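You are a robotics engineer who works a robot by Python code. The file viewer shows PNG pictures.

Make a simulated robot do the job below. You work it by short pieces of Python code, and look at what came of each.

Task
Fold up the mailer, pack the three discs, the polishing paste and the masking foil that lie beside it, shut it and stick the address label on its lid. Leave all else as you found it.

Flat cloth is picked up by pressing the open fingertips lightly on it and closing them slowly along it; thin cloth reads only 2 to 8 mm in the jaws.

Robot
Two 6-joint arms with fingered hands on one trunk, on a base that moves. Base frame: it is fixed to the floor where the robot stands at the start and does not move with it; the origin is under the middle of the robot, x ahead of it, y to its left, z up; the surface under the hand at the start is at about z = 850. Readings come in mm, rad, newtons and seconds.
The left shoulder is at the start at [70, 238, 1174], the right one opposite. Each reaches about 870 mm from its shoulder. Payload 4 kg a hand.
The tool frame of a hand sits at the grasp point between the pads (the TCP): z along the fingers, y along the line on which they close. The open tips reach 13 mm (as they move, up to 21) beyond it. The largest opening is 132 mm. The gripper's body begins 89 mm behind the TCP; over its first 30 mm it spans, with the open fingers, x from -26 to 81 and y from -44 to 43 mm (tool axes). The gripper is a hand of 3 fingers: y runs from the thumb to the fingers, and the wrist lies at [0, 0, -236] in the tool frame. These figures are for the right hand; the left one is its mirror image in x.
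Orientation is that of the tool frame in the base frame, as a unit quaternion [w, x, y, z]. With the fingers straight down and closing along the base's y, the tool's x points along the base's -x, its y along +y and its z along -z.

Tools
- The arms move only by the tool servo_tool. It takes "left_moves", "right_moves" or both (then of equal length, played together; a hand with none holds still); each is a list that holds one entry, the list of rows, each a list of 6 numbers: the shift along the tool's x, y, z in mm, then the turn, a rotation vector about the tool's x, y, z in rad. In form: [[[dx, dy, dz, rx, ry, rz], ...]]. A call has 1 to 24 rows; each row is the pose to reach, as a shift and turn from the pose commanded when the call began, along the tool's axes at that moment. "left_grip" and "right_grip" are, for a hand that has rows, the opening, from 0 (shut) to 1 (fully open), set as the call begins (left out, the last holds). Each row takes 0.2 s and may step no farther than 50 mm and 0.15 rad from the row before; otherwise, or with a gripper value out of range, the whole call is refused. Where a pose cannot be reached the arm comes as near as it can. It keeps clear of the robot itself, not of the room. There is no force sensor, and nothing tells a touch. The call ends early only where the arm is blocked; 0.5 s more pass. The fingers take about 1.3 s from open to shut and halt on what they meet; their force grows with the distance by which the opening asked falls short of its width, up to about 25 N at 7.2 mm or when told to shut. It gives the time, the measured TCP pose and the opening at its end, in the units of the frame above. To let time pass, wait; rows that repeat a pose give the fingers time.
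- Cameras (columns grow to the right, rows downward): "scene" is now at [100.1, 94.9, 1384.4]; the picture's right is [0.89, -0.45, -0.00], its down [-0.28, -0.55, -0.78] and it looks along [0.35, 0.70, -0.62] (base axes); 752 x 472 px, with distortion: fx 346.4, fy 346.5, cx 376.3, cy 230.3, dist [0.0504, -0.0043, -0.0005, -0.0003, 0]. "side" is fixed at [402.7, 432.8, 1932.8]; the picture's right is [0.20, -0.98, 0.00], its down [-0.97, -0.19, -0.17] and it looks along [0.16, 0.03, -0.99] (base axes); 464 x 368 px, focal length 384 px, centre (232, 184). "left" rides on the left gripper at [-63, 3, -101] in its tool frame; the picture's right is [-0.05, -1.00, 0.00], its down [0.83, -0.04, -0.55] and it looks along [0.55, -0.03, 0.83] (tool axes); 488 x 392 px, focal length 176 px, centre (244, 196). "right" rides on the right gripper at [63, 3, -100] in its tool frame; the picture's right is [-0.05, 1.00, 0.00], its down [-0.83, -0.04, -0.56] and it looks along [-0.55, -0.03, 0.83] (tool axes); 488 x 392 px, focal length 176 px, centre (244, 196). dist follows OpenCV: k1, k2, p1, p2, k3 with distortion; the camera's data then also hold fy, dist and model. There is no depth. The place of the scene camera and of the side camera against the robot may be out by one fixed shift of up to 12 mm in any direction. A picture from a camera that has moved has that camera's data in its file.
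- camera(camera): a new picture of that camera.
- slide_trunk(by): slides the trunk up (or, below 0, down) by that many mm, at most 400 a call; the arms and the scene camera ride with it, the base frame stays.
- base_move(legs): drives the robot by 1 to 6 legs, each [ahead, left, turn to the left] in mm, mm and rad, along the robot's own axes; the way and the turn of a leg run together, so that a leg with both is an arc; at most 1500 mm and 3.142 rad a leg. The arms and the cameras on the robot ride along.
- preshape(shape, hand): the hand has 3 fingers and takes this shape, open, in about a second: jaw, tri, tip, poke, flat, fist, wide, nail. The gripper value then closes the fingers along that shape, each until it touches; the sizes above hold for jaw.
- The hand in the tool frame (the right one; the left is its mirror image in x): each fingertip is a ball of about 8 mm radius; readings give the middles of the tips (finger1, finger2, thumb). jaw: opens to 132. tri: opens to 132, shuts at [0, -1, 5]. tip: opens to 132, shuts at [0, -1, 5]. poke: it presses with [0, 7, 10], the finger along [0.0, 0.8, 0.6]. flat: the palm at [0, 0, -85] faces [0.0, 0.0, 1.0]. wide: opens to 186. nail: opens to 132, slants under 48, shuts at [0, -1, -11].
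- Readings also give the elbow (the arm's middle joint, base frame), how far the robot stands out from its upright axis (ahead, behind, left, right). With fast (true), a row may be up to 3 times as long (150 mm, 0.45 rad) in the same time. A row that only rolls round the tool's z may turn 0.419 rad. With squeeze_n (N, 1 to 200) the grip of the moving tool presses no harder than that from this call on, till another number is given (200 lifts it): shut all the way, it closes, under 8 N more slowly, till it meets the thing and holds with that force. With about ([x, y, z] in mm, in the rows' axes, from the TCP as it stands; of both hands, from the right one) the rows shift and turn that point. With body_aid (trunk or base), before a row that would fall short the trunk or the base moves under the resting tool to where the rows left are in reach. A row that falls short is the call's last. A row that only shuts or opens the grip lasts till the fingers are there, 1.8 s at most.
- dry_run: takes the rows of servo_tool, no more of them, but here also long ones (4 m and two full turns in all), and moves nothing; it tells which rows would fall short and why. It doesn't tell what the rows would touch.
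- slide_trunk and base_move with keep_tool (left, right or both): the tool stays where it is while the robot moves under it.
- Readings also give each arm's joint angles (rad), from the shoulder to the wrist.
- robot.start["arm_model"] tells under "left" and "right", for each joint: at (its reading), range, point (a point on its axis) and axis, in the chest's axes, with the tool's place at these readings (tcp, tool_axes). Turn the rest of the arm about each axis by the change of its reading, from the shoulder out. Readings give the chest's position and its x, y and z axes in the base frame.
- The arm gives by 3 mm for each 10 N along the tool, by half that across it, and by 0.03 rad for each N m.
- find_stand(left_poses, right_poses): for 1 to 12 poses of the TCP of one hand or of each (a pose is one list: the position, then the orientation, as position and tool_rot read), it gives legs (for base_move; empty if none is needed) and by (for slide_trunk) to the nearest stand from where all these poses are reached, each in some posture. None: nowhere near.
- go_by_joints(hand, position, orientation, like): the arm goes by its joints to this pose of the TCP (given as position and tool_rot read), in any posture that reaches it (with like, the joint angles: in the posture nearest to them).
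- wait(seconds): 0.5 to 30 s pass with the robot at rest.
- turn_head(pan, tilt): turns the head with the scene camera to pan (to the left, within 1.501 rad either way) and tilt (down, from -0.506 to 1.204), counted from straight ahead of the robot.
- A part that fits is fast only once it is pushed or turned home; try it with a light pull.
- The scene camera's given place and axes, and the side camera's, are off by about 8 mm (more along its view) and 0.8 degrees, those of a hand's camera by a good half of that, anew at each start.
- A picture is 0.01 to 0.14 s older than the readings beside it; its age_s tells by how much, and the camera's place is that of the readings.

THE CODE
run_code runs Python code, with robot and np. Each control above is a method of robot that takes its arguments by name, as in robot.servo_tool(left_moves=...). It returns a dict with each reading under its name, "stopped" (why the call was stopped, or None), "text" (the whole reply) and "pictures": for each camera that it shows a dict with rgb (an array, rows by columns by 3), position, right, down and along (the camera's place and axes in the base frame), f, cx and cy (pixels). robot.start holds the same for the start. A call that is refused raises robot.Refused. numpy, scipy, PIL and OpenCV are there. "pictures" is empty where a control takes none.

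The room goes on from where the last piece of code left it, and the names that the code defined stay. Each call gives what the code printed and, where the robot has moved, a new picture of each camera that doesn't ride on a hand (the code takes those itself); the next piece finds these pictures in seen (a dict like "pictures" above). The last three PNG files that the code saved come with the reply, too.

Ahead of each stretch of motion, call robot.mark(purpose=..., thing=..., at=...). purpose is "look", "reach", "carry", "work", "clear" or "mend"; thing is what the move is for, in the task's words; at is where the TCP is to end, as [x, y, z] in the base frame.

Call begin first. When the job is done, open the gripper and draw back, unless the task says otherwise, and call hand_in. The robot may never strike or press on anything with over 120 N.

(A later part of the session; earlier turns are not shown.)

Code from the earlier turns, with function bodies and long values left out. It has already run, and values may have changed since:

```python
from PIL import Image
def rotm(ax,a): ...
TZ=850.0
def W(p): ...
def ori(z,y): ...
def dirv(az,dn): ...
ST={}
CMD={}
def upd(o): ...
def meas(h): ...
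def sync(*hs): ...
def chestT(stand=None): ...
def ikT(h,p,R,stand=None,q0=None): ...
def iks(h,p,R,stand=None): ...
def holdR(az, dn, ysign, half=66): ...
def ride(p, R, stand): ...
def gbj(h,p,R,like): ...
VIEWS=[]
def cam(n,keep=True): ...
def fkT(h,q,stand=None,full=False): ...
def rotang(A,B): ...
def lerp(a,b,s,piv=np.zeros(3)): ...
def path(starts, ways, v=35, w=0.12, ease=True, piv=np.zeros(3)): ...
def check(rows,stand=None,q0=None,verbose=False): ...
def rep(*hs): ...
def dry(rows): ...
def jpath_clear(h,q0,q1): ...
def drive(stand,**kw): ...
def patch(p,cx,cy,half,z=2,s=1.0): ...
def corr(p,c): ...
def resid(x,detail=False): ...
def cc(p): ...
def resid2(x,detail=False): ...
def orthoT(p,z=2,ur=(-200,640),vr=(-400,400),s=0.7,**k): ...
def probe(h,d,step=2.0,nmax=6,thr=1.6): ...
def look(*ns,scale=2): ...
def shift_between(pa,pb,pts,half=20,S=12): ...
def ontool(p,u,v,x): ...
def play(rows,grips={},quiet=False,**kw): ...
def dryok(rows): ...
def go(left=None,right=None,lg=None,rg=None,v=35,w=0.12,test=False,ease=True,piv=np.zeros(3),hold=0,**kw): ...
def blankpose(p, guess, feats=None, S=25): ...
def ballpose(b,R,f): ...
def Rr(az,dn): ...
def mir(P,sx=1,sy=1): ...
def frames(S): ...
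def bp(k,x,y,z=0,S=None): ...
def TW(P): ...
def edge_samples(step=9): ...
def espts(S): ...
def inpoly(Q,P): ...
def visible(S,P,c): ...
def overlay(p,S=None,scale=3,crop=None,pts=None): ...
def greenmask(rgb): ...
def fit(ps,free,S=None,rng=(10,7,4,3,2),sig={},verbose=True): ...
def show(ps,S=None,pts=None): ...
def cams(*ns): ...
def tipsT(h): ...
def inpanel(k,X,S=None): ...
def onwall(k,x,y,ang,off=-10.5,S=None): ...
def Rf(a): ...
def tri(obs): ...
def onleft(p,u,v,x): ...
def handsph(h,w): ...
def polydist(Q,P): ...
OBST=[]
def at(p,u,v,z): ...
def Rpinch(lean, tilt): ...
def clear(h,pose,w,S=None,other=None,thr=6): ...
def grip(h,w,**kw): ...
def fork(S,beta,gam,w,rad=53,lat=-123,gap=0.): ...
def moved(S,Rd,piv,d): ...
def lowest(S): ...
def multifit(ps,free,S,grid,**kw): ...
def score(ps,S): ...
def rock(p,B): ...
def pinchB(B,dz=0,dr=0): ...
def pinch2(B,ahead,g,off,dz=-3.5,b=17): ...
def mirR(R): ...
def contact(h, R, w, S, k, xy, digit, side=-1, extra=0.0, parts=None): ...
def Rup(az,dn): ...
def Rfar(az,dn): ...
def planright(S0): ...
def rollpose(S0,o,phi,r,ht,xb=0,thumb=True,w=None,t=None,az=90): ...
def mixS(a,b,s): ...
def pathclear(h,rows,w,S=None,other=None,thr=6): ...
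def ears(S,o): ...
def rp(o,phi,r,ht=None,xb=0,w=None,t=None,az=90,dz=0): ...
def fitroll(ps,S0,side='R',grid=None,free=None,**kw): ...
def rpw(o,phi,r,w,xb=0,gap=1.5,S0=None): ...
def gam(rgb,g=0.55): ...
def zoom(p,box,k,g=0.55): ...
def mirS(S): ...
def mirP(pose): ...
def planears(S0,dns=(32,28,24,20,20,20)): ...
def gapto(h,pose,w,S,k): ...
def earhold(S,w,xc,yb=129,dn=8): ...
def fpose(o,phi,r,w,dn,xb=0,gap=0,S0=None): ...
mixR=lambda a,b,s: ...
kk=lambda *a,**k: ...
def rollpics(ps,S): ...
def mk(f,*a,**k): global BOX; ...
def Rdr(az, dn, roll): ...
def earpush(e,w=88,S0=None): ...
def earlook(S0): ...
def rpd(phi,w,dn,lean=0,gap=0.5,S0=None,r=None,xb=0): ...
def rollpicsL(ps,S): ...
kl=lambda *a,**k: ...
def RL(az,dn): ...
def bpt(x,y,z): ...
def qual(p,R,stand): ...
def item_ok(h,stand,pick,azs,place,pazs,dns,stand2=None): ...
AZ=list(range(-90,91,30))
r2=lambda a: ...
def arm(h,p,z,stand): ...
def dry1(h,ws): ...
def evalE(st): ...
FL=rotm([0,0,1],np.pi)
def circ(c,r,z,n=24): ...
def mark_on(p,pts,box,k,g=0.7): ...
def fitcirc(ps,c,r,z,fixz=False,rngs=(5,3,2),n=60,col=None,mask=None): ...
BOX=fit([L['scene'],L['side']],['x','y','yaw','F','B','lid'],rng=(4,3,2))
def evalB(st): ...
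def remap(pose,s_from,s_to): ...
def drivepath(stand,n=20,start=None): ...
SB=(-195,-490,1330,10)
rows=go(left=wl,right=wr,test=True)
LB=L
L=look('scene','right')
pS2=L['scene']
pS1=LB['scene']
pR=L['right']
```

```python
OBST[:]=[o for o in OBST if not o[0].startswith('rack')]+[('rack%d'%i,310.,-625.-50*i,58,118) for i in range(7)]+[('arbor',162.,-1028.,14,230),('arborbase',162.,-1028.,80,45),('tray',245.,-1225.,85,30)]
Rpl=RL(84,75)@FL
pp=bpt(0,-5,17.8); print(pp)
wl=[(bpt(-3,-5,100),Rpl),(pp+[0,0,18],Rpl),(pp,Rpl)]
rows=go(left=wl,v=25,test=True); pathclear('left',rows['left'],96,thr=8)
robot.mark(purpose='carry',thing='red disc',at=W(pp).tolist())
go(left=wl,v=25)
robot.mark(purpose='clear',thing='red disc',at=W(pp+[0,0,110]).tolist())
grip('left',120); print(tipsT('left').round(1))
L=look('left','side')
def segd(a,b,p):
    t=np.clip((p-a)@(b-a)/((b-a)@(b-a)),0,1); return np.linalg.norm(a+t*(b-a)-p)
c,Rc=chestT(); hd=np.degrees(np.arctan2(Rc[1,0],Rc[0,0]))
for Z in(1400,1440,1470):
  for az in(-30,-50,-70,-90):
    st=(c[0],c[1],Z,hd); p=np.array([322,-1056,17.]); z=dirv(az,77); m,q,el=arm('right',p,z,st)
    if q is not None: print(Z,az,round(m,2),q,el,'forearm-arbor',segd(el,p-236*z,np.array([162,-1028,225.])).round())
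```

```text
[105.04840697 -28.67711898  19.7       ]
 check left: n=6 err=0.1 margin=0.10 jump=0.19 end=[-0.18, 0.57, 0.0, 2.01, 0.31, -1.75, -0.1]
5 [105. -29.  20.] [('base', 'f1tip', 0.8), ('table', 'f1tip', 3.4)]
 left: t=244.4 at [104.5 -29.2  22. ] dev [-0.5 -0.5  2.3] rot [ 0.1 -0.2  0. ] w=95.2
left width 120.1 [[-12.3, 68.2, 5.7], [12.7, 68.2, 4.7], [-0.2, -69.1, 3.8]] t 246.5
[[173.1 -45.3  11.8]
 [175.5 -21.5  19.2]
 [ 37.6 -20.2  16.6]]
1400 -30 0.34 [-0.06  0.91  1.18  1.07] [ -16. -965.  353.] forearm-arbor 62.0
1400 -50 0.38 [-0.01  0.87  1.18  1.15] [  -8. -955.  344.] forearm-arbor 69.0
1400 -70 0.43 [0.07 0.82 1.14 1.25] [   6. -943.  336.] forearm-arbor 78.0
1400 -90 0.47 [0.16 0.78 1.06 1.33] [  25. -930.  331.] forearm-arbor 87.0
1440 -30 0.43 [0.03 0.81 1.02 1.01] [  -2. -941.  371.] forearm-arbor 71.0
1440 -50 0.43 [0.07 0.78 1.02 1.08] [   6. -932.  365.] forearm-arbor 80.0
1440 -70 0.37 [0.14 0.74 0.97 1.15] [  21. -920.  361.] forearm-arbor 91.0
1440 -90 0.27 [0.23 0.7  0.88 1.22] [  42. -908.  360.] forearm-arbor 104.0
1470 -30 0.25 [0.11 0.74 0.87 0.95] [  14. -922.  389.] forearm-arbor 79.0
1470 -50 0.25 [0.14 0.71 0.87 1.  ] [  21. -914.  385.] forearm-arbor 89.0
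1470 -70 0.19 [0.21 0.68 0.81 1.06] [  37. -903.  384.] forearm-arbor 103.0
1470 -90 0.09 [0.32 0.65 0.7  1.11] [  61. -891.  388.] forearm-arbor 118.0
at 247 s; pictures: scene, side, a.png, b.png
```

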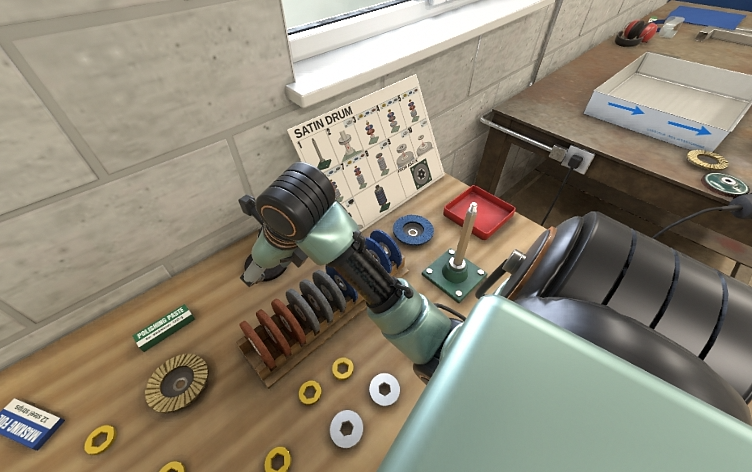

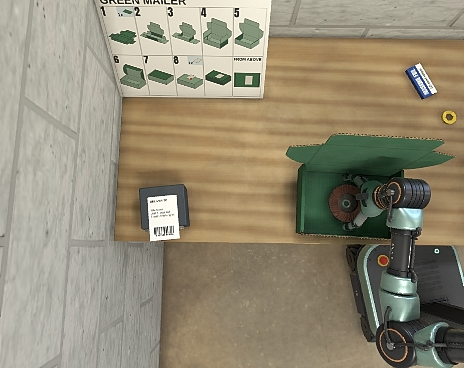

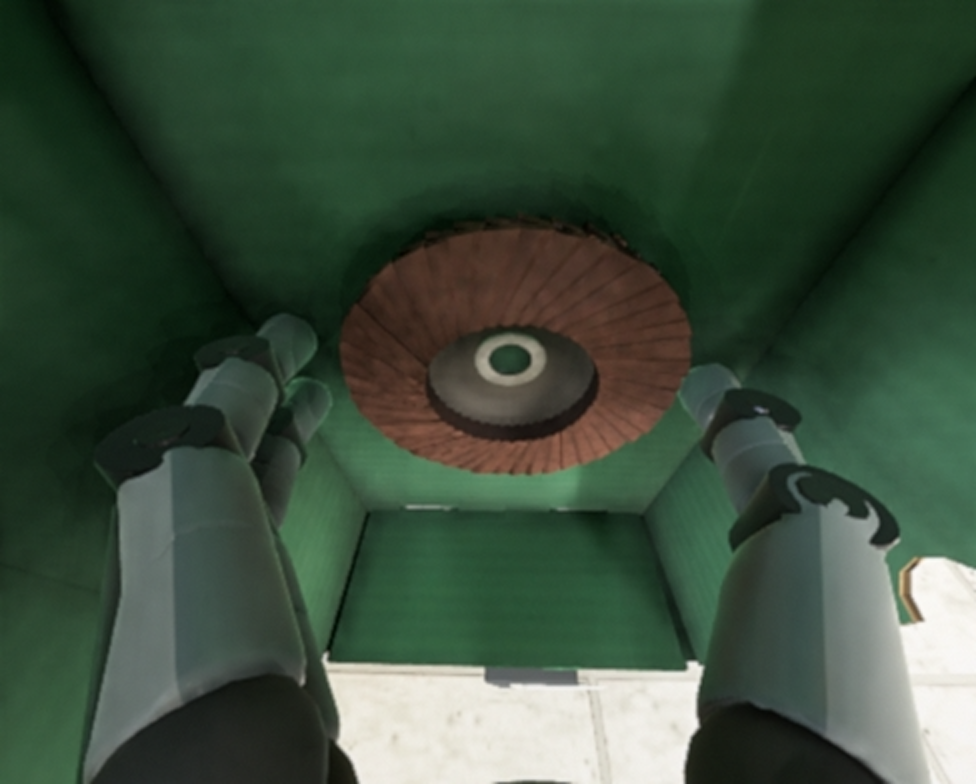

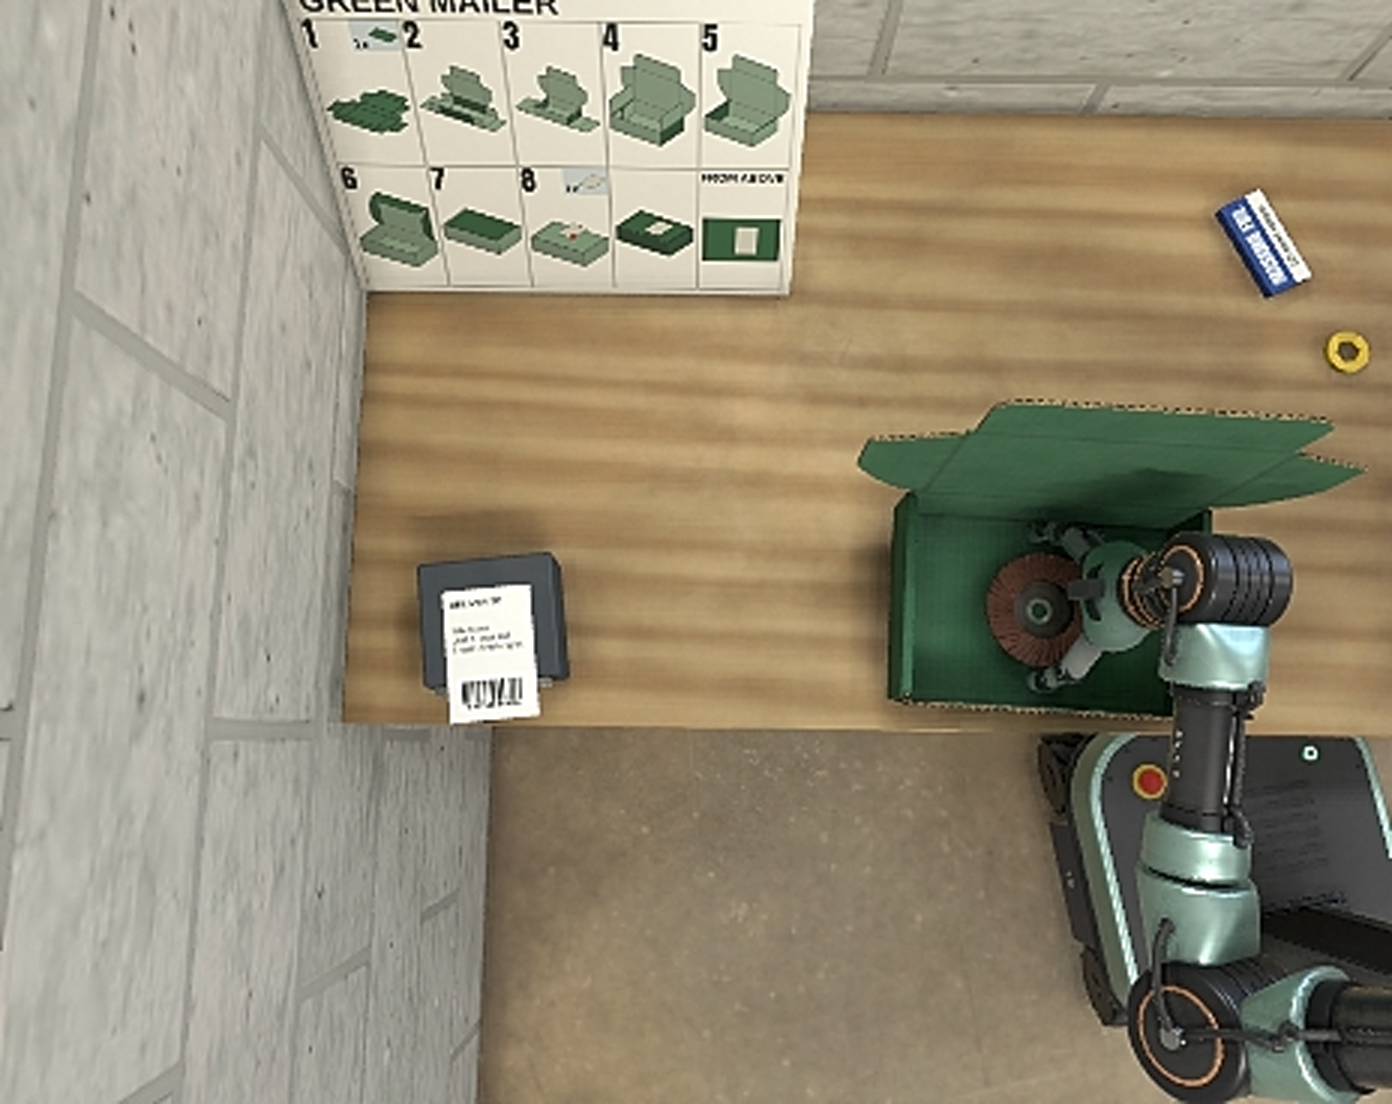

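```python
o=robot.slide_trunk(by=110); upd(o); sync(); rep(); print(chestT()[0])
Rbl=Rfar(-82,77); pb=np.array([322.,-1056,17])
wr=[((315,-900,215),Rfar(-45,72)),((320,-1035,140),Rfar(-78,76)),(pb+[-1,8,70],Rbl)]
wl=[((85,-110,165),mixR(CMD['left'][1],RL(-80,72),0.5)),((75,-150,175),RL(-80,72))]
rows=go(left=wl,right=wr,test=True)
pathclear('left',rows['left'],120,thr=10); pathclear('right',rows['right'],126,thr=15); print(clear('right',(pb,Rbl),126,thr=15))
def armclear(h,rows,pt,stand=None):
    out=[]
    for p,R in rows:
        m,q,el=arm(h,p,R[:,2],stand); out.append(int(segd(el,p-236*R[:,2],np.array(pt,float))) if el is not None else None)
    return out
print(armclear('right',rows['right']+[(pb,Rbl)],(162,-1028,225)))
```

```text
left: t=248.4 at [105.3 -27.4 130.1] dev [0. 0. 0.] rot [0. 0. 0.] w=120.1
 right: t=248.4 at [ 335.5 -674.7  292.2] dev [0. 0. 0.] rot [0. 0. 0.] w=31.7
[-190.54357223 -499.56622434  589.2       ]
right hand would fall short: row 13, 14 (row 13: joint 6 at its end (1 is at the shoulder); short by 30.0 mm and 0.122 rad; another posture of the arm reaches the last pose; with body_aid the robot looks for a place from which the rows are in reach)
left fingertips at the last pose, as now bent (base frame): [[650.0, 34.0, 1023.0], [642.0, 56.0, 1016.0], [517.0, -3.0, 1020.0]]
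right fingertips at the last pose, as now bent (base frame): [[972.0, -832.0, 934.0], [965.0, -810.0, 929.0], [1015.0, -805.0, 933.0]]
 check left: n=16 err=0.1 margin=0.20 jump=0.06 end=[-0.33, 0.94, 0.0, 2.18, 1.15, -1.48, 0.47]
 check right: n=16 err=6.1 margin=0.00 jump=0.17 end=[0.07, 0.86, 0.0, 1.24, 0.64, -1.39, 2.97]
[('table', 'f2tip', 1.1), ('rack6', 'block', -0.2), ('arborbase', 'f2tip', 3.6)]
[289, 266, 249, 240, 235, 236, 237, 237, 235, 225, 212, 198, 183, 167, 143, 132, 98]
at 248 s; pictures: scene, side
```

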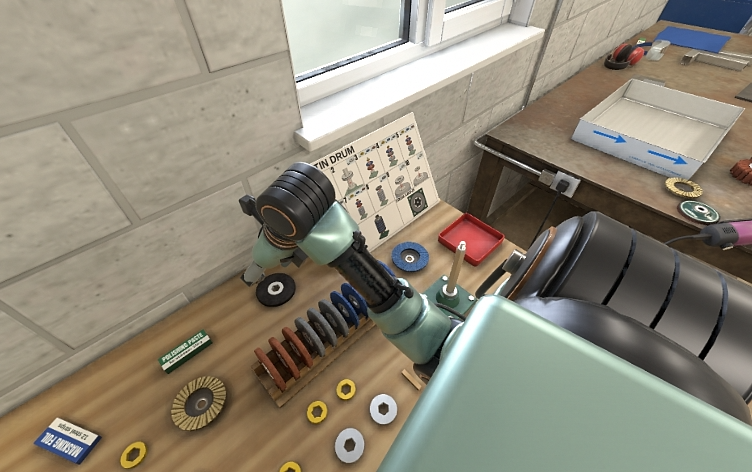

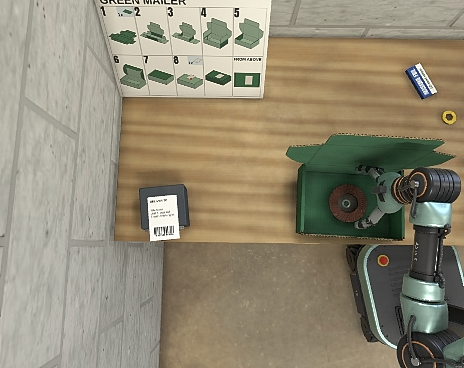

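```python
pS3=cam('scene'); top=tri([(pS2,473.5,203.5),(pS3,462,242)]); print('arbor top',top.round())
Rbl=Rfar(-62,78)
wr=[((315,-900,215),Rfar(-35,72)),((318,-1035,145),Rfar(-58,77)),(pb+[-4,8,70],Rbl)]
rows=go(left=wl,right=wr,test=True)
pathclear('right',rows['right'],126,thr=10); print(armclear('right',rows['right']+[(pb,Rbl)],(162,-1028,225)), ikT('right',pb,Rbl,None,[0.1,0.8,0,1,0.6,-1.1,2.7]))
robot.mark(purpose='reach',thing='blue disc',at=W(pb).tolist())
go(left=wl,right=wr,lg=40,rg=128)
L=look('right','scene')
```

```text
arbor top [  165. -1017.   227.]
 check left: n=14 err=0.2 margin=0.20 jump=0.07 end=[-0.33, 0.94, 0.0, 2.18, 1.15, -1.48, 0.47]
 check right: n=14 err=0.1 margin=0.09 jump=0.19 end=[-0.03, 0.92, 0.0, 1.3, 0.75, -1.28, 2.66]
[284, 255, 240, 237, 240, 245, 247, 240, 226, 208, 190, 170, 141, 127, 86] (array([ 0.11978434,  0.75386551,  0.        ,  0.99506535,  0.61466952,
       -1.14166619,  2.49695185]), np.float64(0.06494627277166845))
 left: t=252.3 at [  75.9 -148.6  172.8] dev [ 0.9  1.4 -2.2] rot [ 0.5 -0.  -0.1] w=40.1
 right: t=252.3 at [  316.6 -1046.5    86.2] dev [-1.4  1.5 -0.8] rot [ 0.1 -0.   0.2] w=128.1
at 252 s; pictures: scene, side, a.png, b.png
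```

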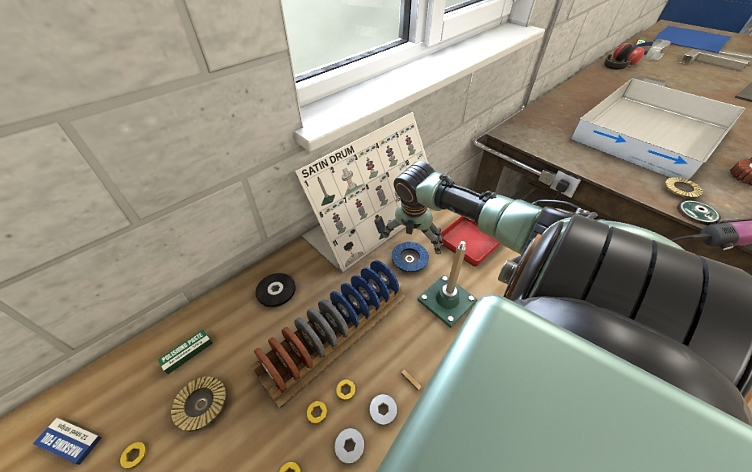

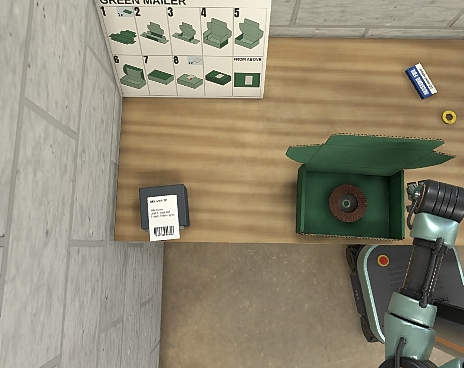

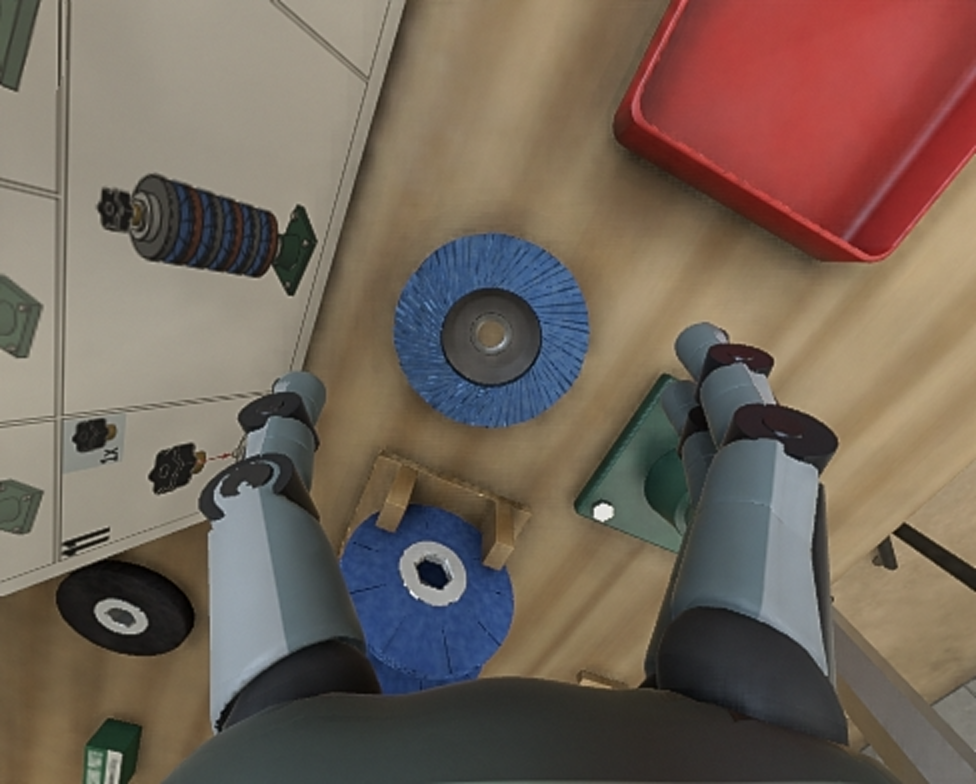

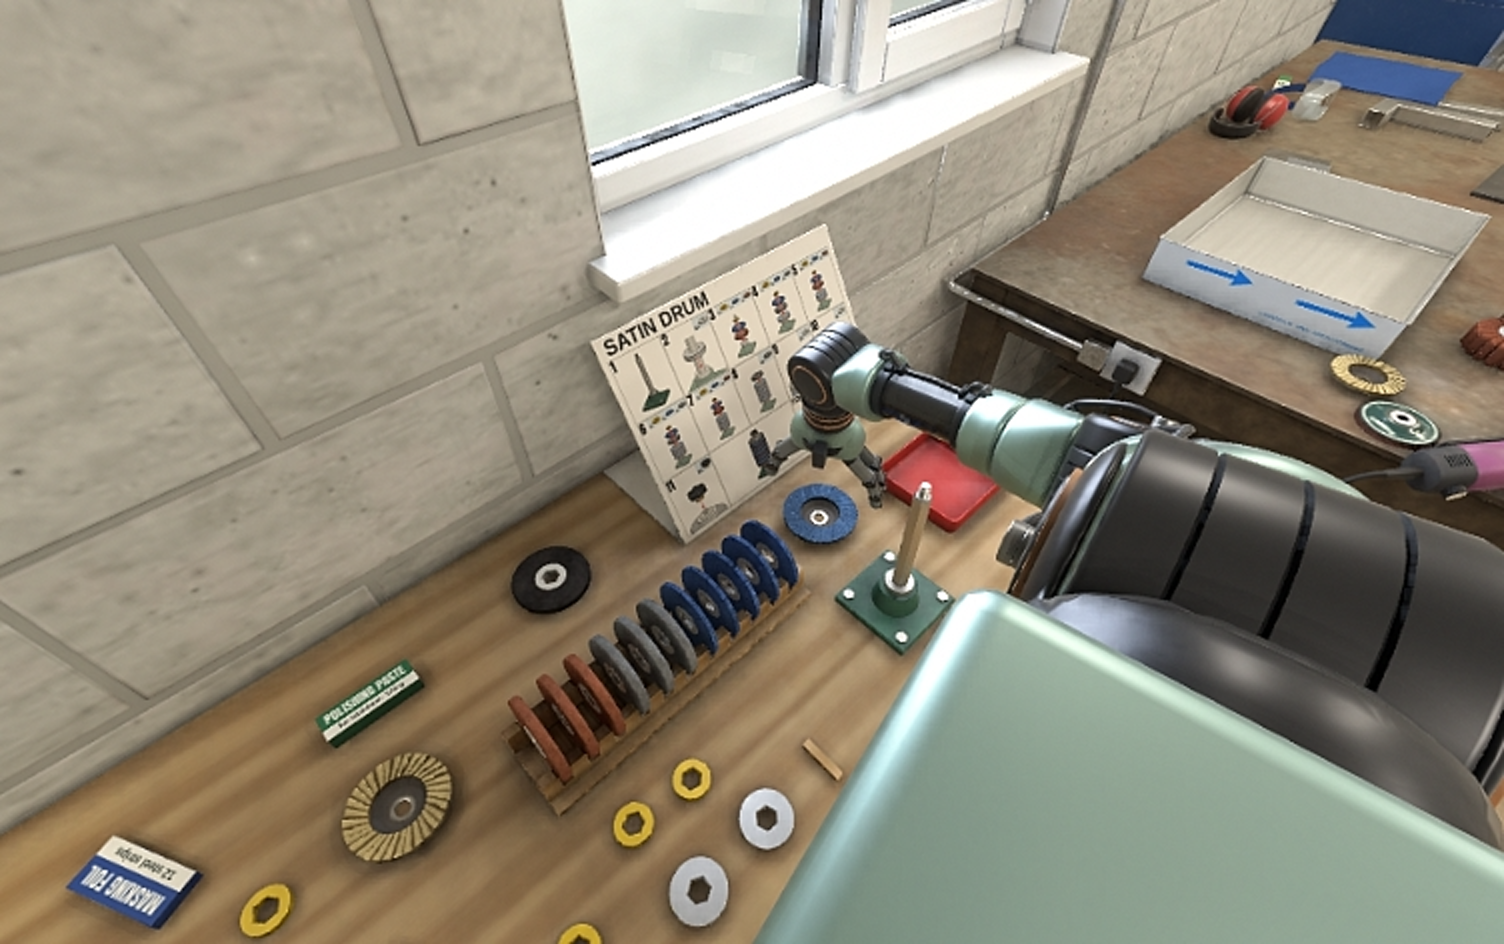

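```python
for z in(12,16,20): print(z,fitcirc([L['right']],(322,-1056),53,z,True,col=(1,0,-1)))
print(fitcirc([L['right'],pR],(322,-1056),53,16,col=(1,0,-1)),fitcirc([L['right'],pS1],(322,-1056),53,16,col=(1,0,-1)))
print('hole',at(L['right'],245,166.5,1))
Image.fromarray(np.hstack([zoom(pS2,(390,208,440,252),14,0.7),zoom(pR,(438,190,488,234),14,0.7)])).save('a.png')
```

```text
12 (array([  319.2, -1048.3,    54.2,    12. ]), np.float64(0.19))
16 (array([  319.5, -1049.2,    53. ,    16. ]), np.float64(0.18))
20 (array([  319.9, -1050. ,    51.9,    20. ]), np.float64(0.21))
(array([  318.9, -1047.8,    54.5,    10. ]), np.float64(0.42)) (array([  319.8, -1049.5,    52.6,    17.7]), np.float64(0.35))
hole [ 3.200e+02 -1.049e+03  1.000e+00]
at 252 s; pictures: a.png
```

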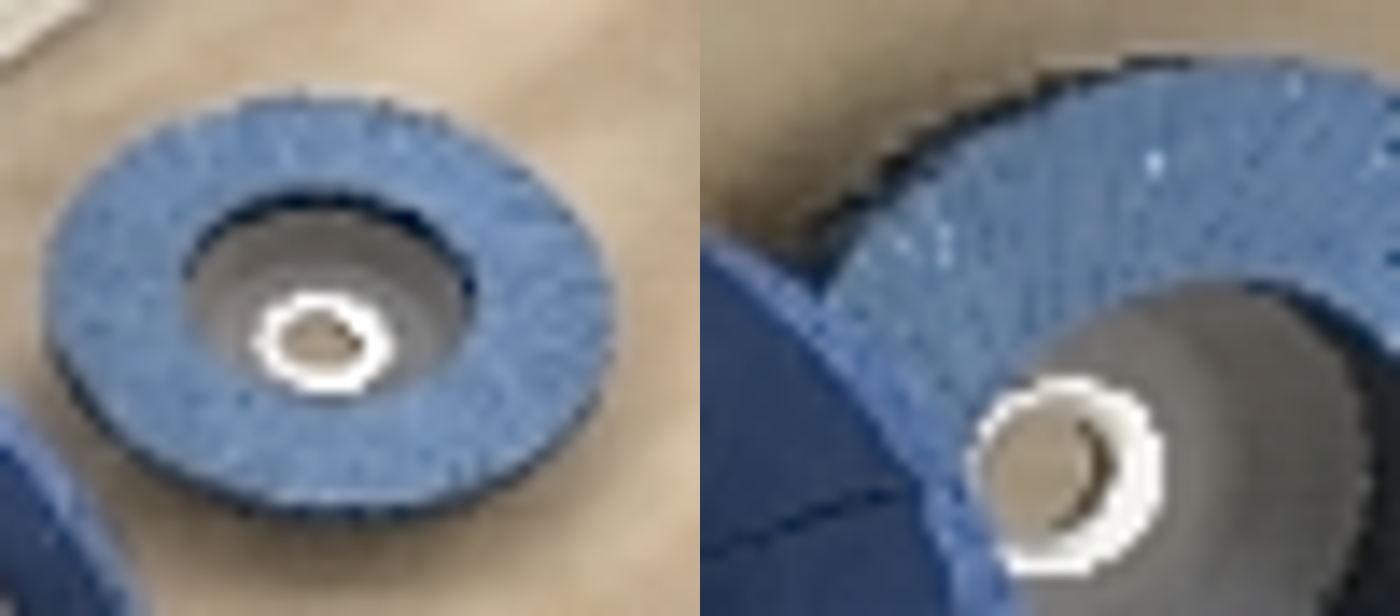

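```python
pb=np.array([320.3,-1050.0,17.5])
go(right=[(pb+[0,0,25],Rbl),(pb,Rbl)],v=25)
grip('right',0,squeeze_n=14); rep('right'); print(tipsT('right').round(1))
L=look('right')
SE=(-255,-62,1440,37)
def evalE(st):
    return dict(tanp=item_ok('right',st,(359,-461,17),range(-135,181,15),None,(),(76,)),tanb=item_ok('right',st,None,(),bpt(0,-5,50),(60,75,90,105),(76,)),
      blue=item_ok('right',st,None,AZ,bpt(0,-5,35),(60,75,90,105),(78,)),
      paste=item_ok('right',st,(480,-475,18),(0,),bpt(0,80,20),(87,),(56,62)),foil=item_ok('right',st,(467,-257,14),(-62,),bpt(0,-88,16),(87,),(76,)))
print(str(evalE(SE)).replace('np.float64',''))
for az in range(-150,181,30): print(az,arm('right',(359,-461,17),dirv(az,76),SE)[:2],arm('right',(359,-461,90),dirv(az,76),SE)[:2])
```

```text
right: t=253.6 at [  318.8 -1049.3    15.4] dev [-1.5  0.7 -2.1] rot [ 0.1 -0.   0.2] w=128.1
right width 97.3 [[12.6, 56.0, 4.8], [-11.7, 55.9, 4.8], [0.2, -59.2, 3.8]] t 255.8
 right: t=255.8 at [  320.1 -1049.4    15.5] dev [-0.2  0.6 -2. ] rot [0.  0.2 0.2] w=97.3
[[  277.  -1087.6    13.6]
 [  265.9 -1066.6     8.6]
 [  372.7 -1022.3    11.6]]
{'tanp': ((0.12), 76, -135, 0), 'tanb': ((0.08), 76, 0, 105), 'blue': ((0.09), 78, 0, 105), 'paste': ((0.06), 56, 0, 87), 'foil': ((0.06), 76, -62, 87)}
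-150 (np.float64(0.04597067541021829), array([0.12, 0.89, 0.64, 1.33])) (np.float64(0.13768936534794118), array([-0.17,  1.11,  1.01,  1.41]))
-120 (np.float64(0.27490638679084783), array([-0.07,  0.92,  0.89,  1.27])) (np.float64(0.07332819034817728), array([-0.34,  1.18,  1.19,  1.29]))
-90 (np.float64(0.2837766029643165), array([-0.25,  0.97,  1.08,  1.14])) (np.float64(-0.06295290027803713), array([-0.58,  1.31,  1.34,  1.05]))
-60 (np.float64(0.219010861290573), array([-0.42,  1.03,  1.2 ,  0.95])) (np.float64(-0.3716499330964052), None)
-30 (np.float64(0.15529291167841452), array([-0.56,  1.09,  1.24,  0.73])) (np.float64(-0.5242282530098032), None)
0 (np.float64(0.12269565086574463), array([-0.63,  1.13,  1.2 ,  0.59])) (np.float64(-0.580158697192386), None)
30 (np.float64(0.1389776870135584), array([-0.58,  1.11,  1.07,  0.65])) (np.float64(-0.5218592164921483), None)
60 (np.float64(0.1908798727929657), array([-0.4 ,  1.06,  0.88,  0.86])) (np.float64(-0.3592068113354071), None)
90 (np.float64(0.033264438459066244), array([-0.13,  0.99,  0.62,  1.11])) (np.float64(-0.06377947394410133), array([-0.63,  1.31,  1.  ,  0.95]))
120 (np.float64(-0.19548907175512112), None) (np.float64(0.06368442693745657), array([-0.31,  1.19,  0.86,  1.24]))
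150 (np.float64(-0.2500273276209509), None) (np.float64(0.13143402392126347), array([-0.12,  1.12,  0.8 ,  1.4 ]))
180 (np.float64(-0.1883385106923197), None) (np.float64(0.15502752616248539), array([-0.09,  1.09,  0.86,  1.44]))
at 256 s; pictures: scene, side, a.png
```

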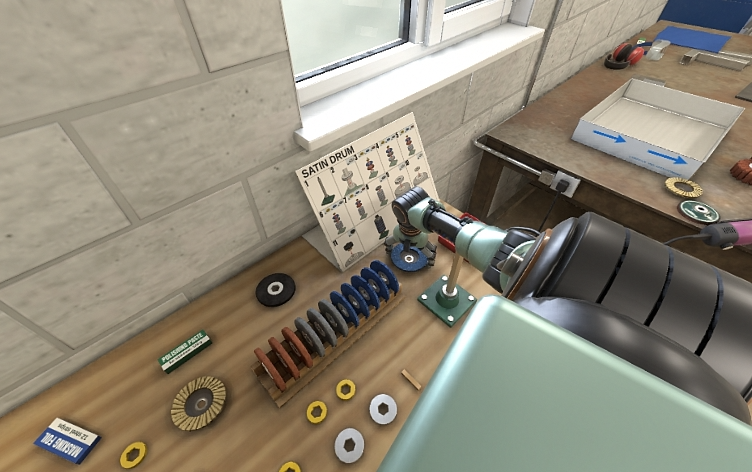

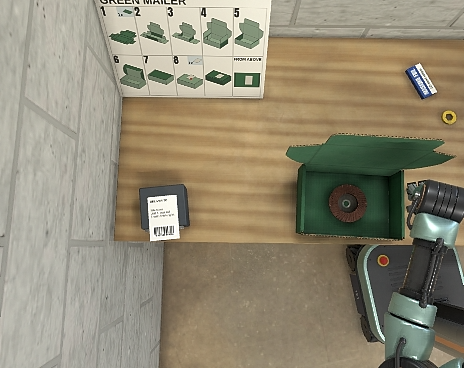

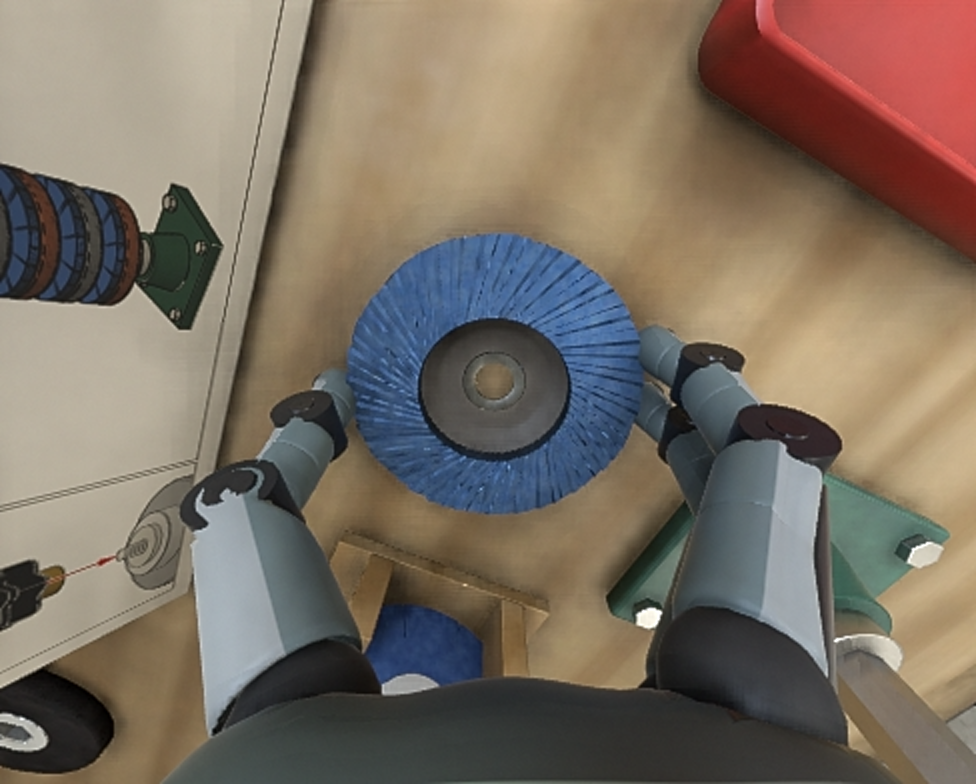

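```python
SE=(-258,-58,1440,37.5)
Rpb=Rfar(97,78)
hov=(bpt(-32,-45,132),Rpb); carry=remap(hov,SE,None); print(carry[0], np.degrees(np.arctan2(carry[1][1,2],carry[1][0,2])))
az1=np.degrees(np.arctan2(carry[1][1,2],carry[1][0,2]))
wr=[(pb+[0,2,75],Rbl),((318,-1030,160),Rfar(-50,78)),((290,-890,178),Rfar(-10,78)),((190,-760,165),Rfar(40,78)),carry]
rows=go(right=wr,test=True); pathclear('right',rows['right'][1:],100,thr=10); print(armclear('right',rows['right'],(163,-1020,227)))
dp=drivepath(SE)
pathclear('right',[remap(carry,None,s) for s in dp],100,thr=20); print('-'); pathclear('left',[remap(CMD['left'],None,s) for s in dp],40,thr=25)
print([remap(CMD['left'],None,s)[0].round() for s in dp[::3]+dp[-1:]],[remap(carry,None,s)[0].round() for s in dp[::3]])
print(arm('left',*[(x if i==0 else x[:,2]) for i,x in enumerate(remap(CMD['left'],None,SE))],SE))
```

```text
[  98.27264024 -657.56586599  134.12364805] 70.15801895534577
 check right: n=23 err=0.2 margin=0.09 jump=0.26 end=[-0.57, 0.11, 0.0, 2.43, 0.27, -1.73, 0.65]
[89, 111, 136, 166, 191, 196, 203, 209, 216, 223, 228, 234, 239, 243, 247, 249, 252, 256, 265, 282, 309, 339, 353]
14 [ 106. -220.  134.] [('wR', 'f11', 12.3)]
15 [ 100. -189.  134.] [('wR', 'f21', 17.7)]
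-
[array([  75., -150.,  175.]), array([ 52., -60., 175.]), array([ 22.,  28., 175.]), array([-15., 113., 175.]), array([-58., 196., 175.]), array([-107.,  275.,  175.]), array([-161.,  350.,  175.]), array([-181.,  374.,  175.])] [array([  99., -658.,  134.]), array([ 113., -564.,  134.]), array([ 120., -471.,  134.]), array([ 121., -376.,  134.]), array([ 114., -282.,  134.]), array([ 100., -189.,  134.]), array([ 80., -97., 134.])]
(np.float64(0.2711995131540208), array([-0.34,  0.94,  2.18,  1.47]), array([-533.,  356.,  403.]))
at 256 s; pictures: scene, side
```

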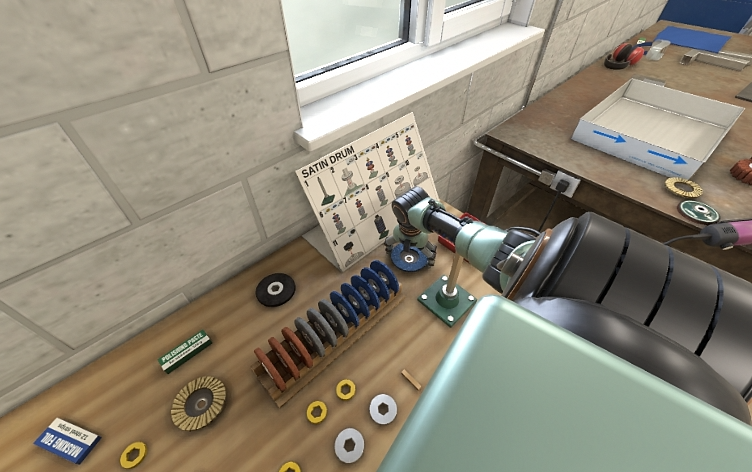

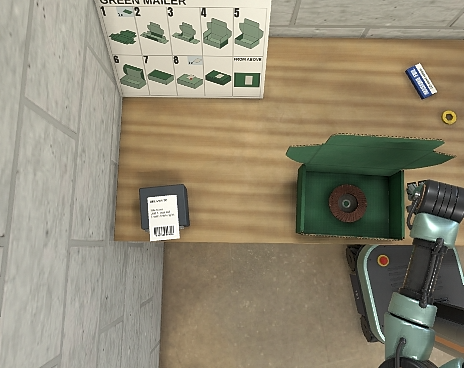

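```python
def leg(s0,s1):
    hd=np.radians(s0[3]); turn=np.radians(s1[3])-hd; d=rotm([0,0,1],-hd)@np.array([s1[0]-s0[0],s1[1]-s0[1],0.])
    if abs(turn)>1e-3: d[:2]=np.linalg.solve(np.array([[np.sin(turn),-(1-np.cos(turn))],[1-np.cos(turn),np.sin(turn)]])/turn,d[:2])
    return [float(d[0]),float(d[1]),float(turn)]
def here():
    c,Rc=chestT(); return (c[0],c[1],c[2]+TZ,np.degrees(np.arctan2(Rc[1,0],Rc[0,0])))
def drives(ss):
    S=[here()]+list(ss); o=robot.base_move(legs=[leg(a,b) for a,b in zip(S[:-1],S[1:])]); upd(o); sync(); print(o['stopped'],np.round(here(),1)); return o
SM=(-235,-270,1440,28)
dp=drivepath(SM)+drivepath(SE,start=SM)
pathclear('right',[remap(carry,None,s) for s in dp],100,thr=30); pathclear('left',[remap(CMD['left'],None,s) for s in dp],40,thr=25)
robot.mark(purpose='carry',thing='blue disc',at=W(bpt(0,-5,38)).tolist())
play(rows)
if ST['right_width']>88:
    drives([SM,SE]); rep()
L=look('right','scene','side')
```

```text
right: t=261.0 at [  97.7 -652.9  133.5] dev [-0.5  4.7 -0.6] rot [-0.1  0.1 -0.1] w=95.7
None [-261.6  -52.3 1439.4   37.7]
 left: t=264.6 at [-185.6  378.8  174. ] dev [0. 0. 0.] rot [0. 0. 0.] w=40.1
 right: t=264.6 at [ 67.6 -59.9 133.5] dev [0. 0. 0.] rot [0. 0. 0.] w=95.7
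at 265 s; pictures: scene, side, a.png, b.png, c.png
```

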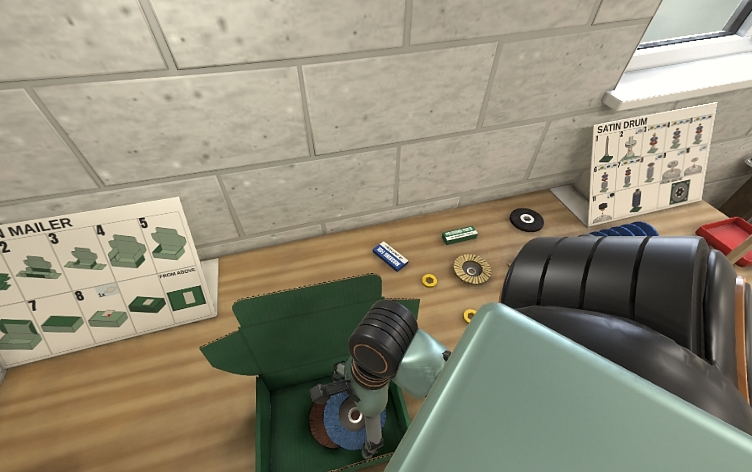

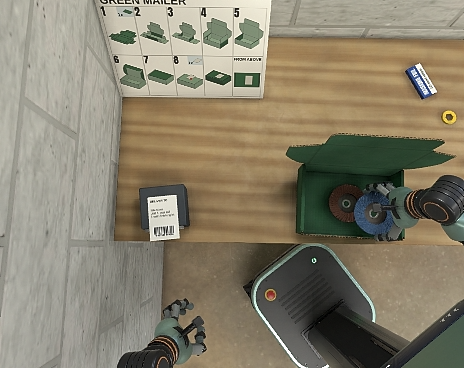

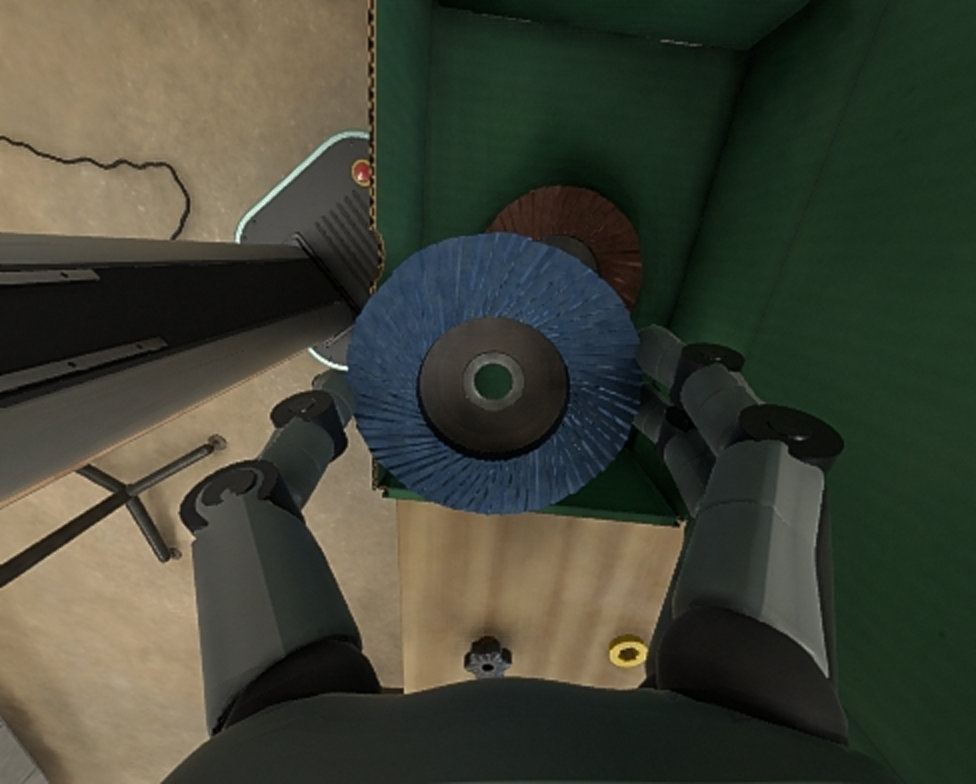

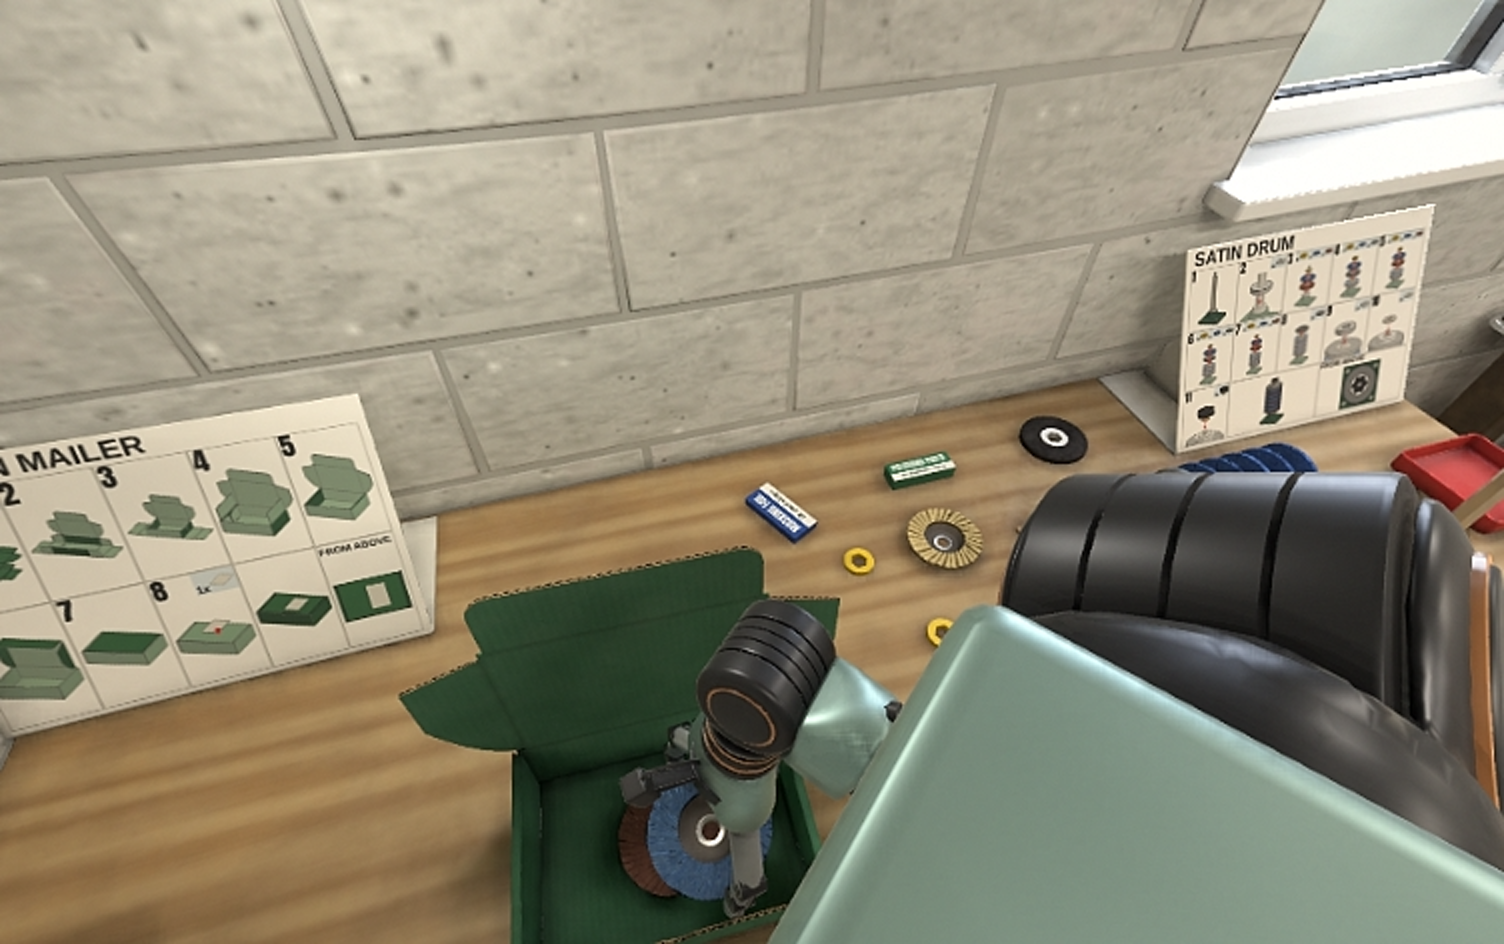

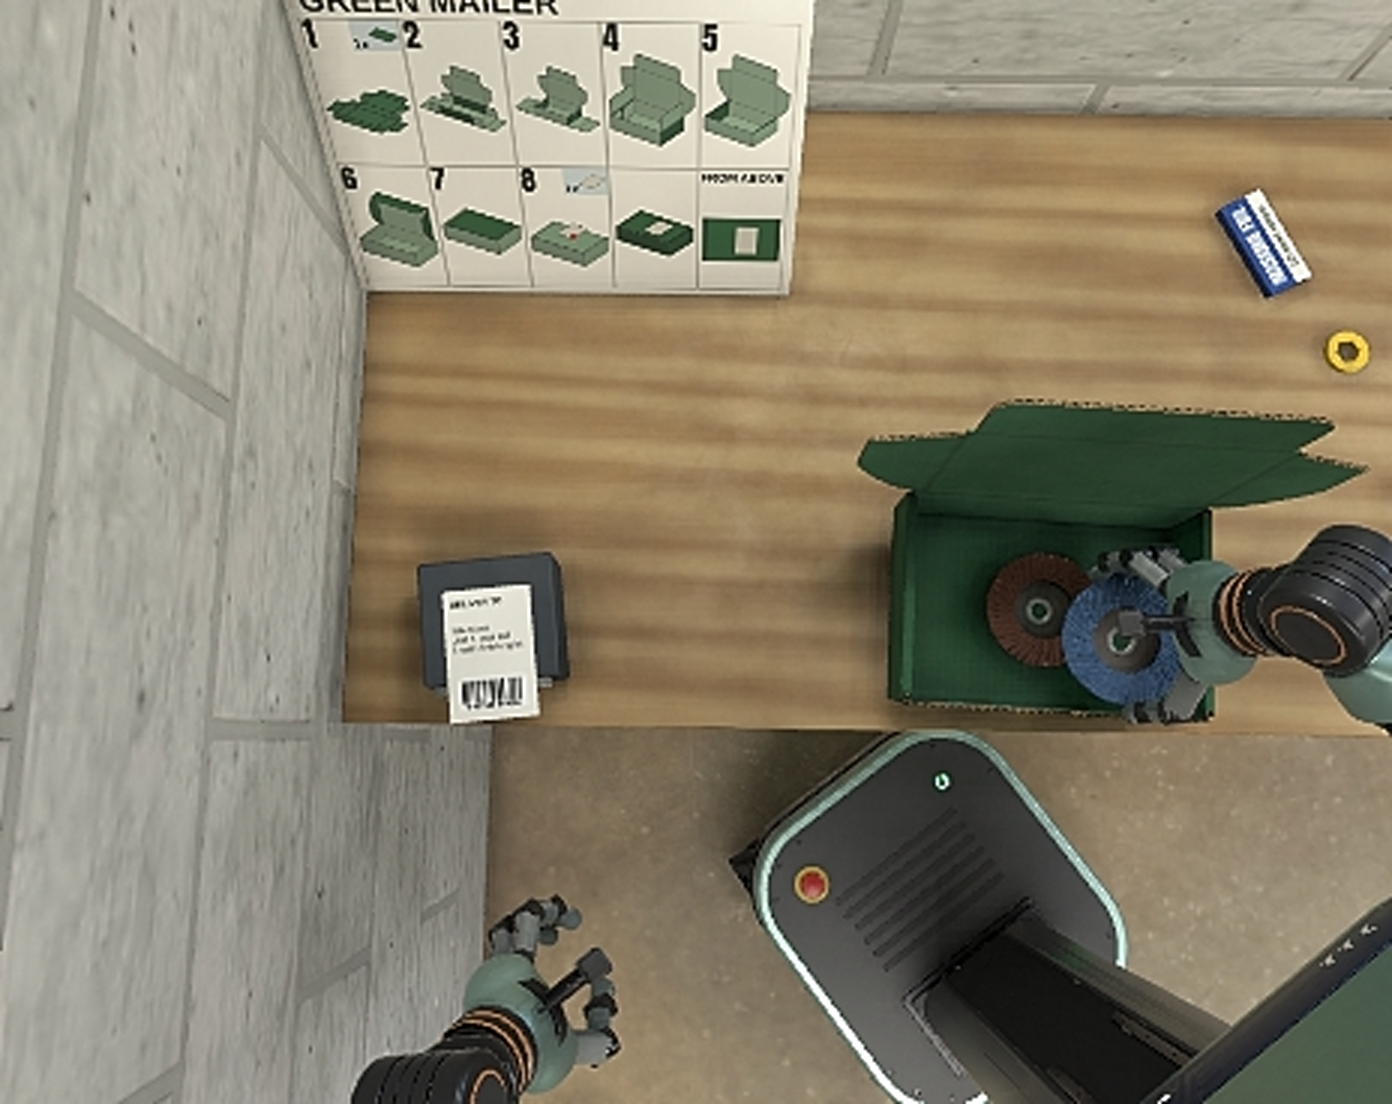

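```python
lv=[v for v in VIEWS if v['name']=='left']; rv=[v for v in VIEWS if v['name']=='right']
print('red inner ring',fitcirc([lv[-5],lv[-4]],(302.5,391),27,22,rngs=(4,3,2),col=(1,-1,0)))
print('blue inner ring',fitcirc([rv[-3],rv[-2]],(319.6,-1049),27,22,rngs=(4,3,2),col=(1,0,-1)))
sd=[v for v in VIEWS if v['name']=='side']
print('red in box',fitcirc([L['side']],(104,-27),53,18,True,col=(1,-1,0)), fitcirc([lv[-1]],(104,-27),53,18,True,col=(1,-1,0)), 'hole',at(L['side'],346.3,203,4))
x,_=fitcirc([L['right']],(67,-59),53,133,True,col=(1,0,-1)); print('blue',x,meas('right')[0])
print([at(L['right'],u,v,19) for u,v in((281,92.5),(320,128),(250,107))])
Image.fromarray(overlay(L['right'],BOX,2,None,circ((104.5,-27),53,18))).save('a.png')
```

```text
red inner ring (array([297.2, 388.3,  24.7,  23.4]), np.float64(0.28))
blue inner ring (array([  321.6, -1050.8,    24.8,    25.6]), np.float64(0.28))
red in box (array([104.6, -27.5,  53.2,  18. ]), np.float64(0.23)) (array([103.4, -23.3,  55.9,  18. ]), np.float64(0.48)) hole [105. -30.   4.]
blue [ 68.2 -62.6  53.7 133. ] [ 67.62325049 -59.85333887 133.5       ]
[array([102.,  23.,  19.]), array([155., -11.,  19.]), array([67.,  6., 19.])]
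at 265 s; pictures: a.png
```

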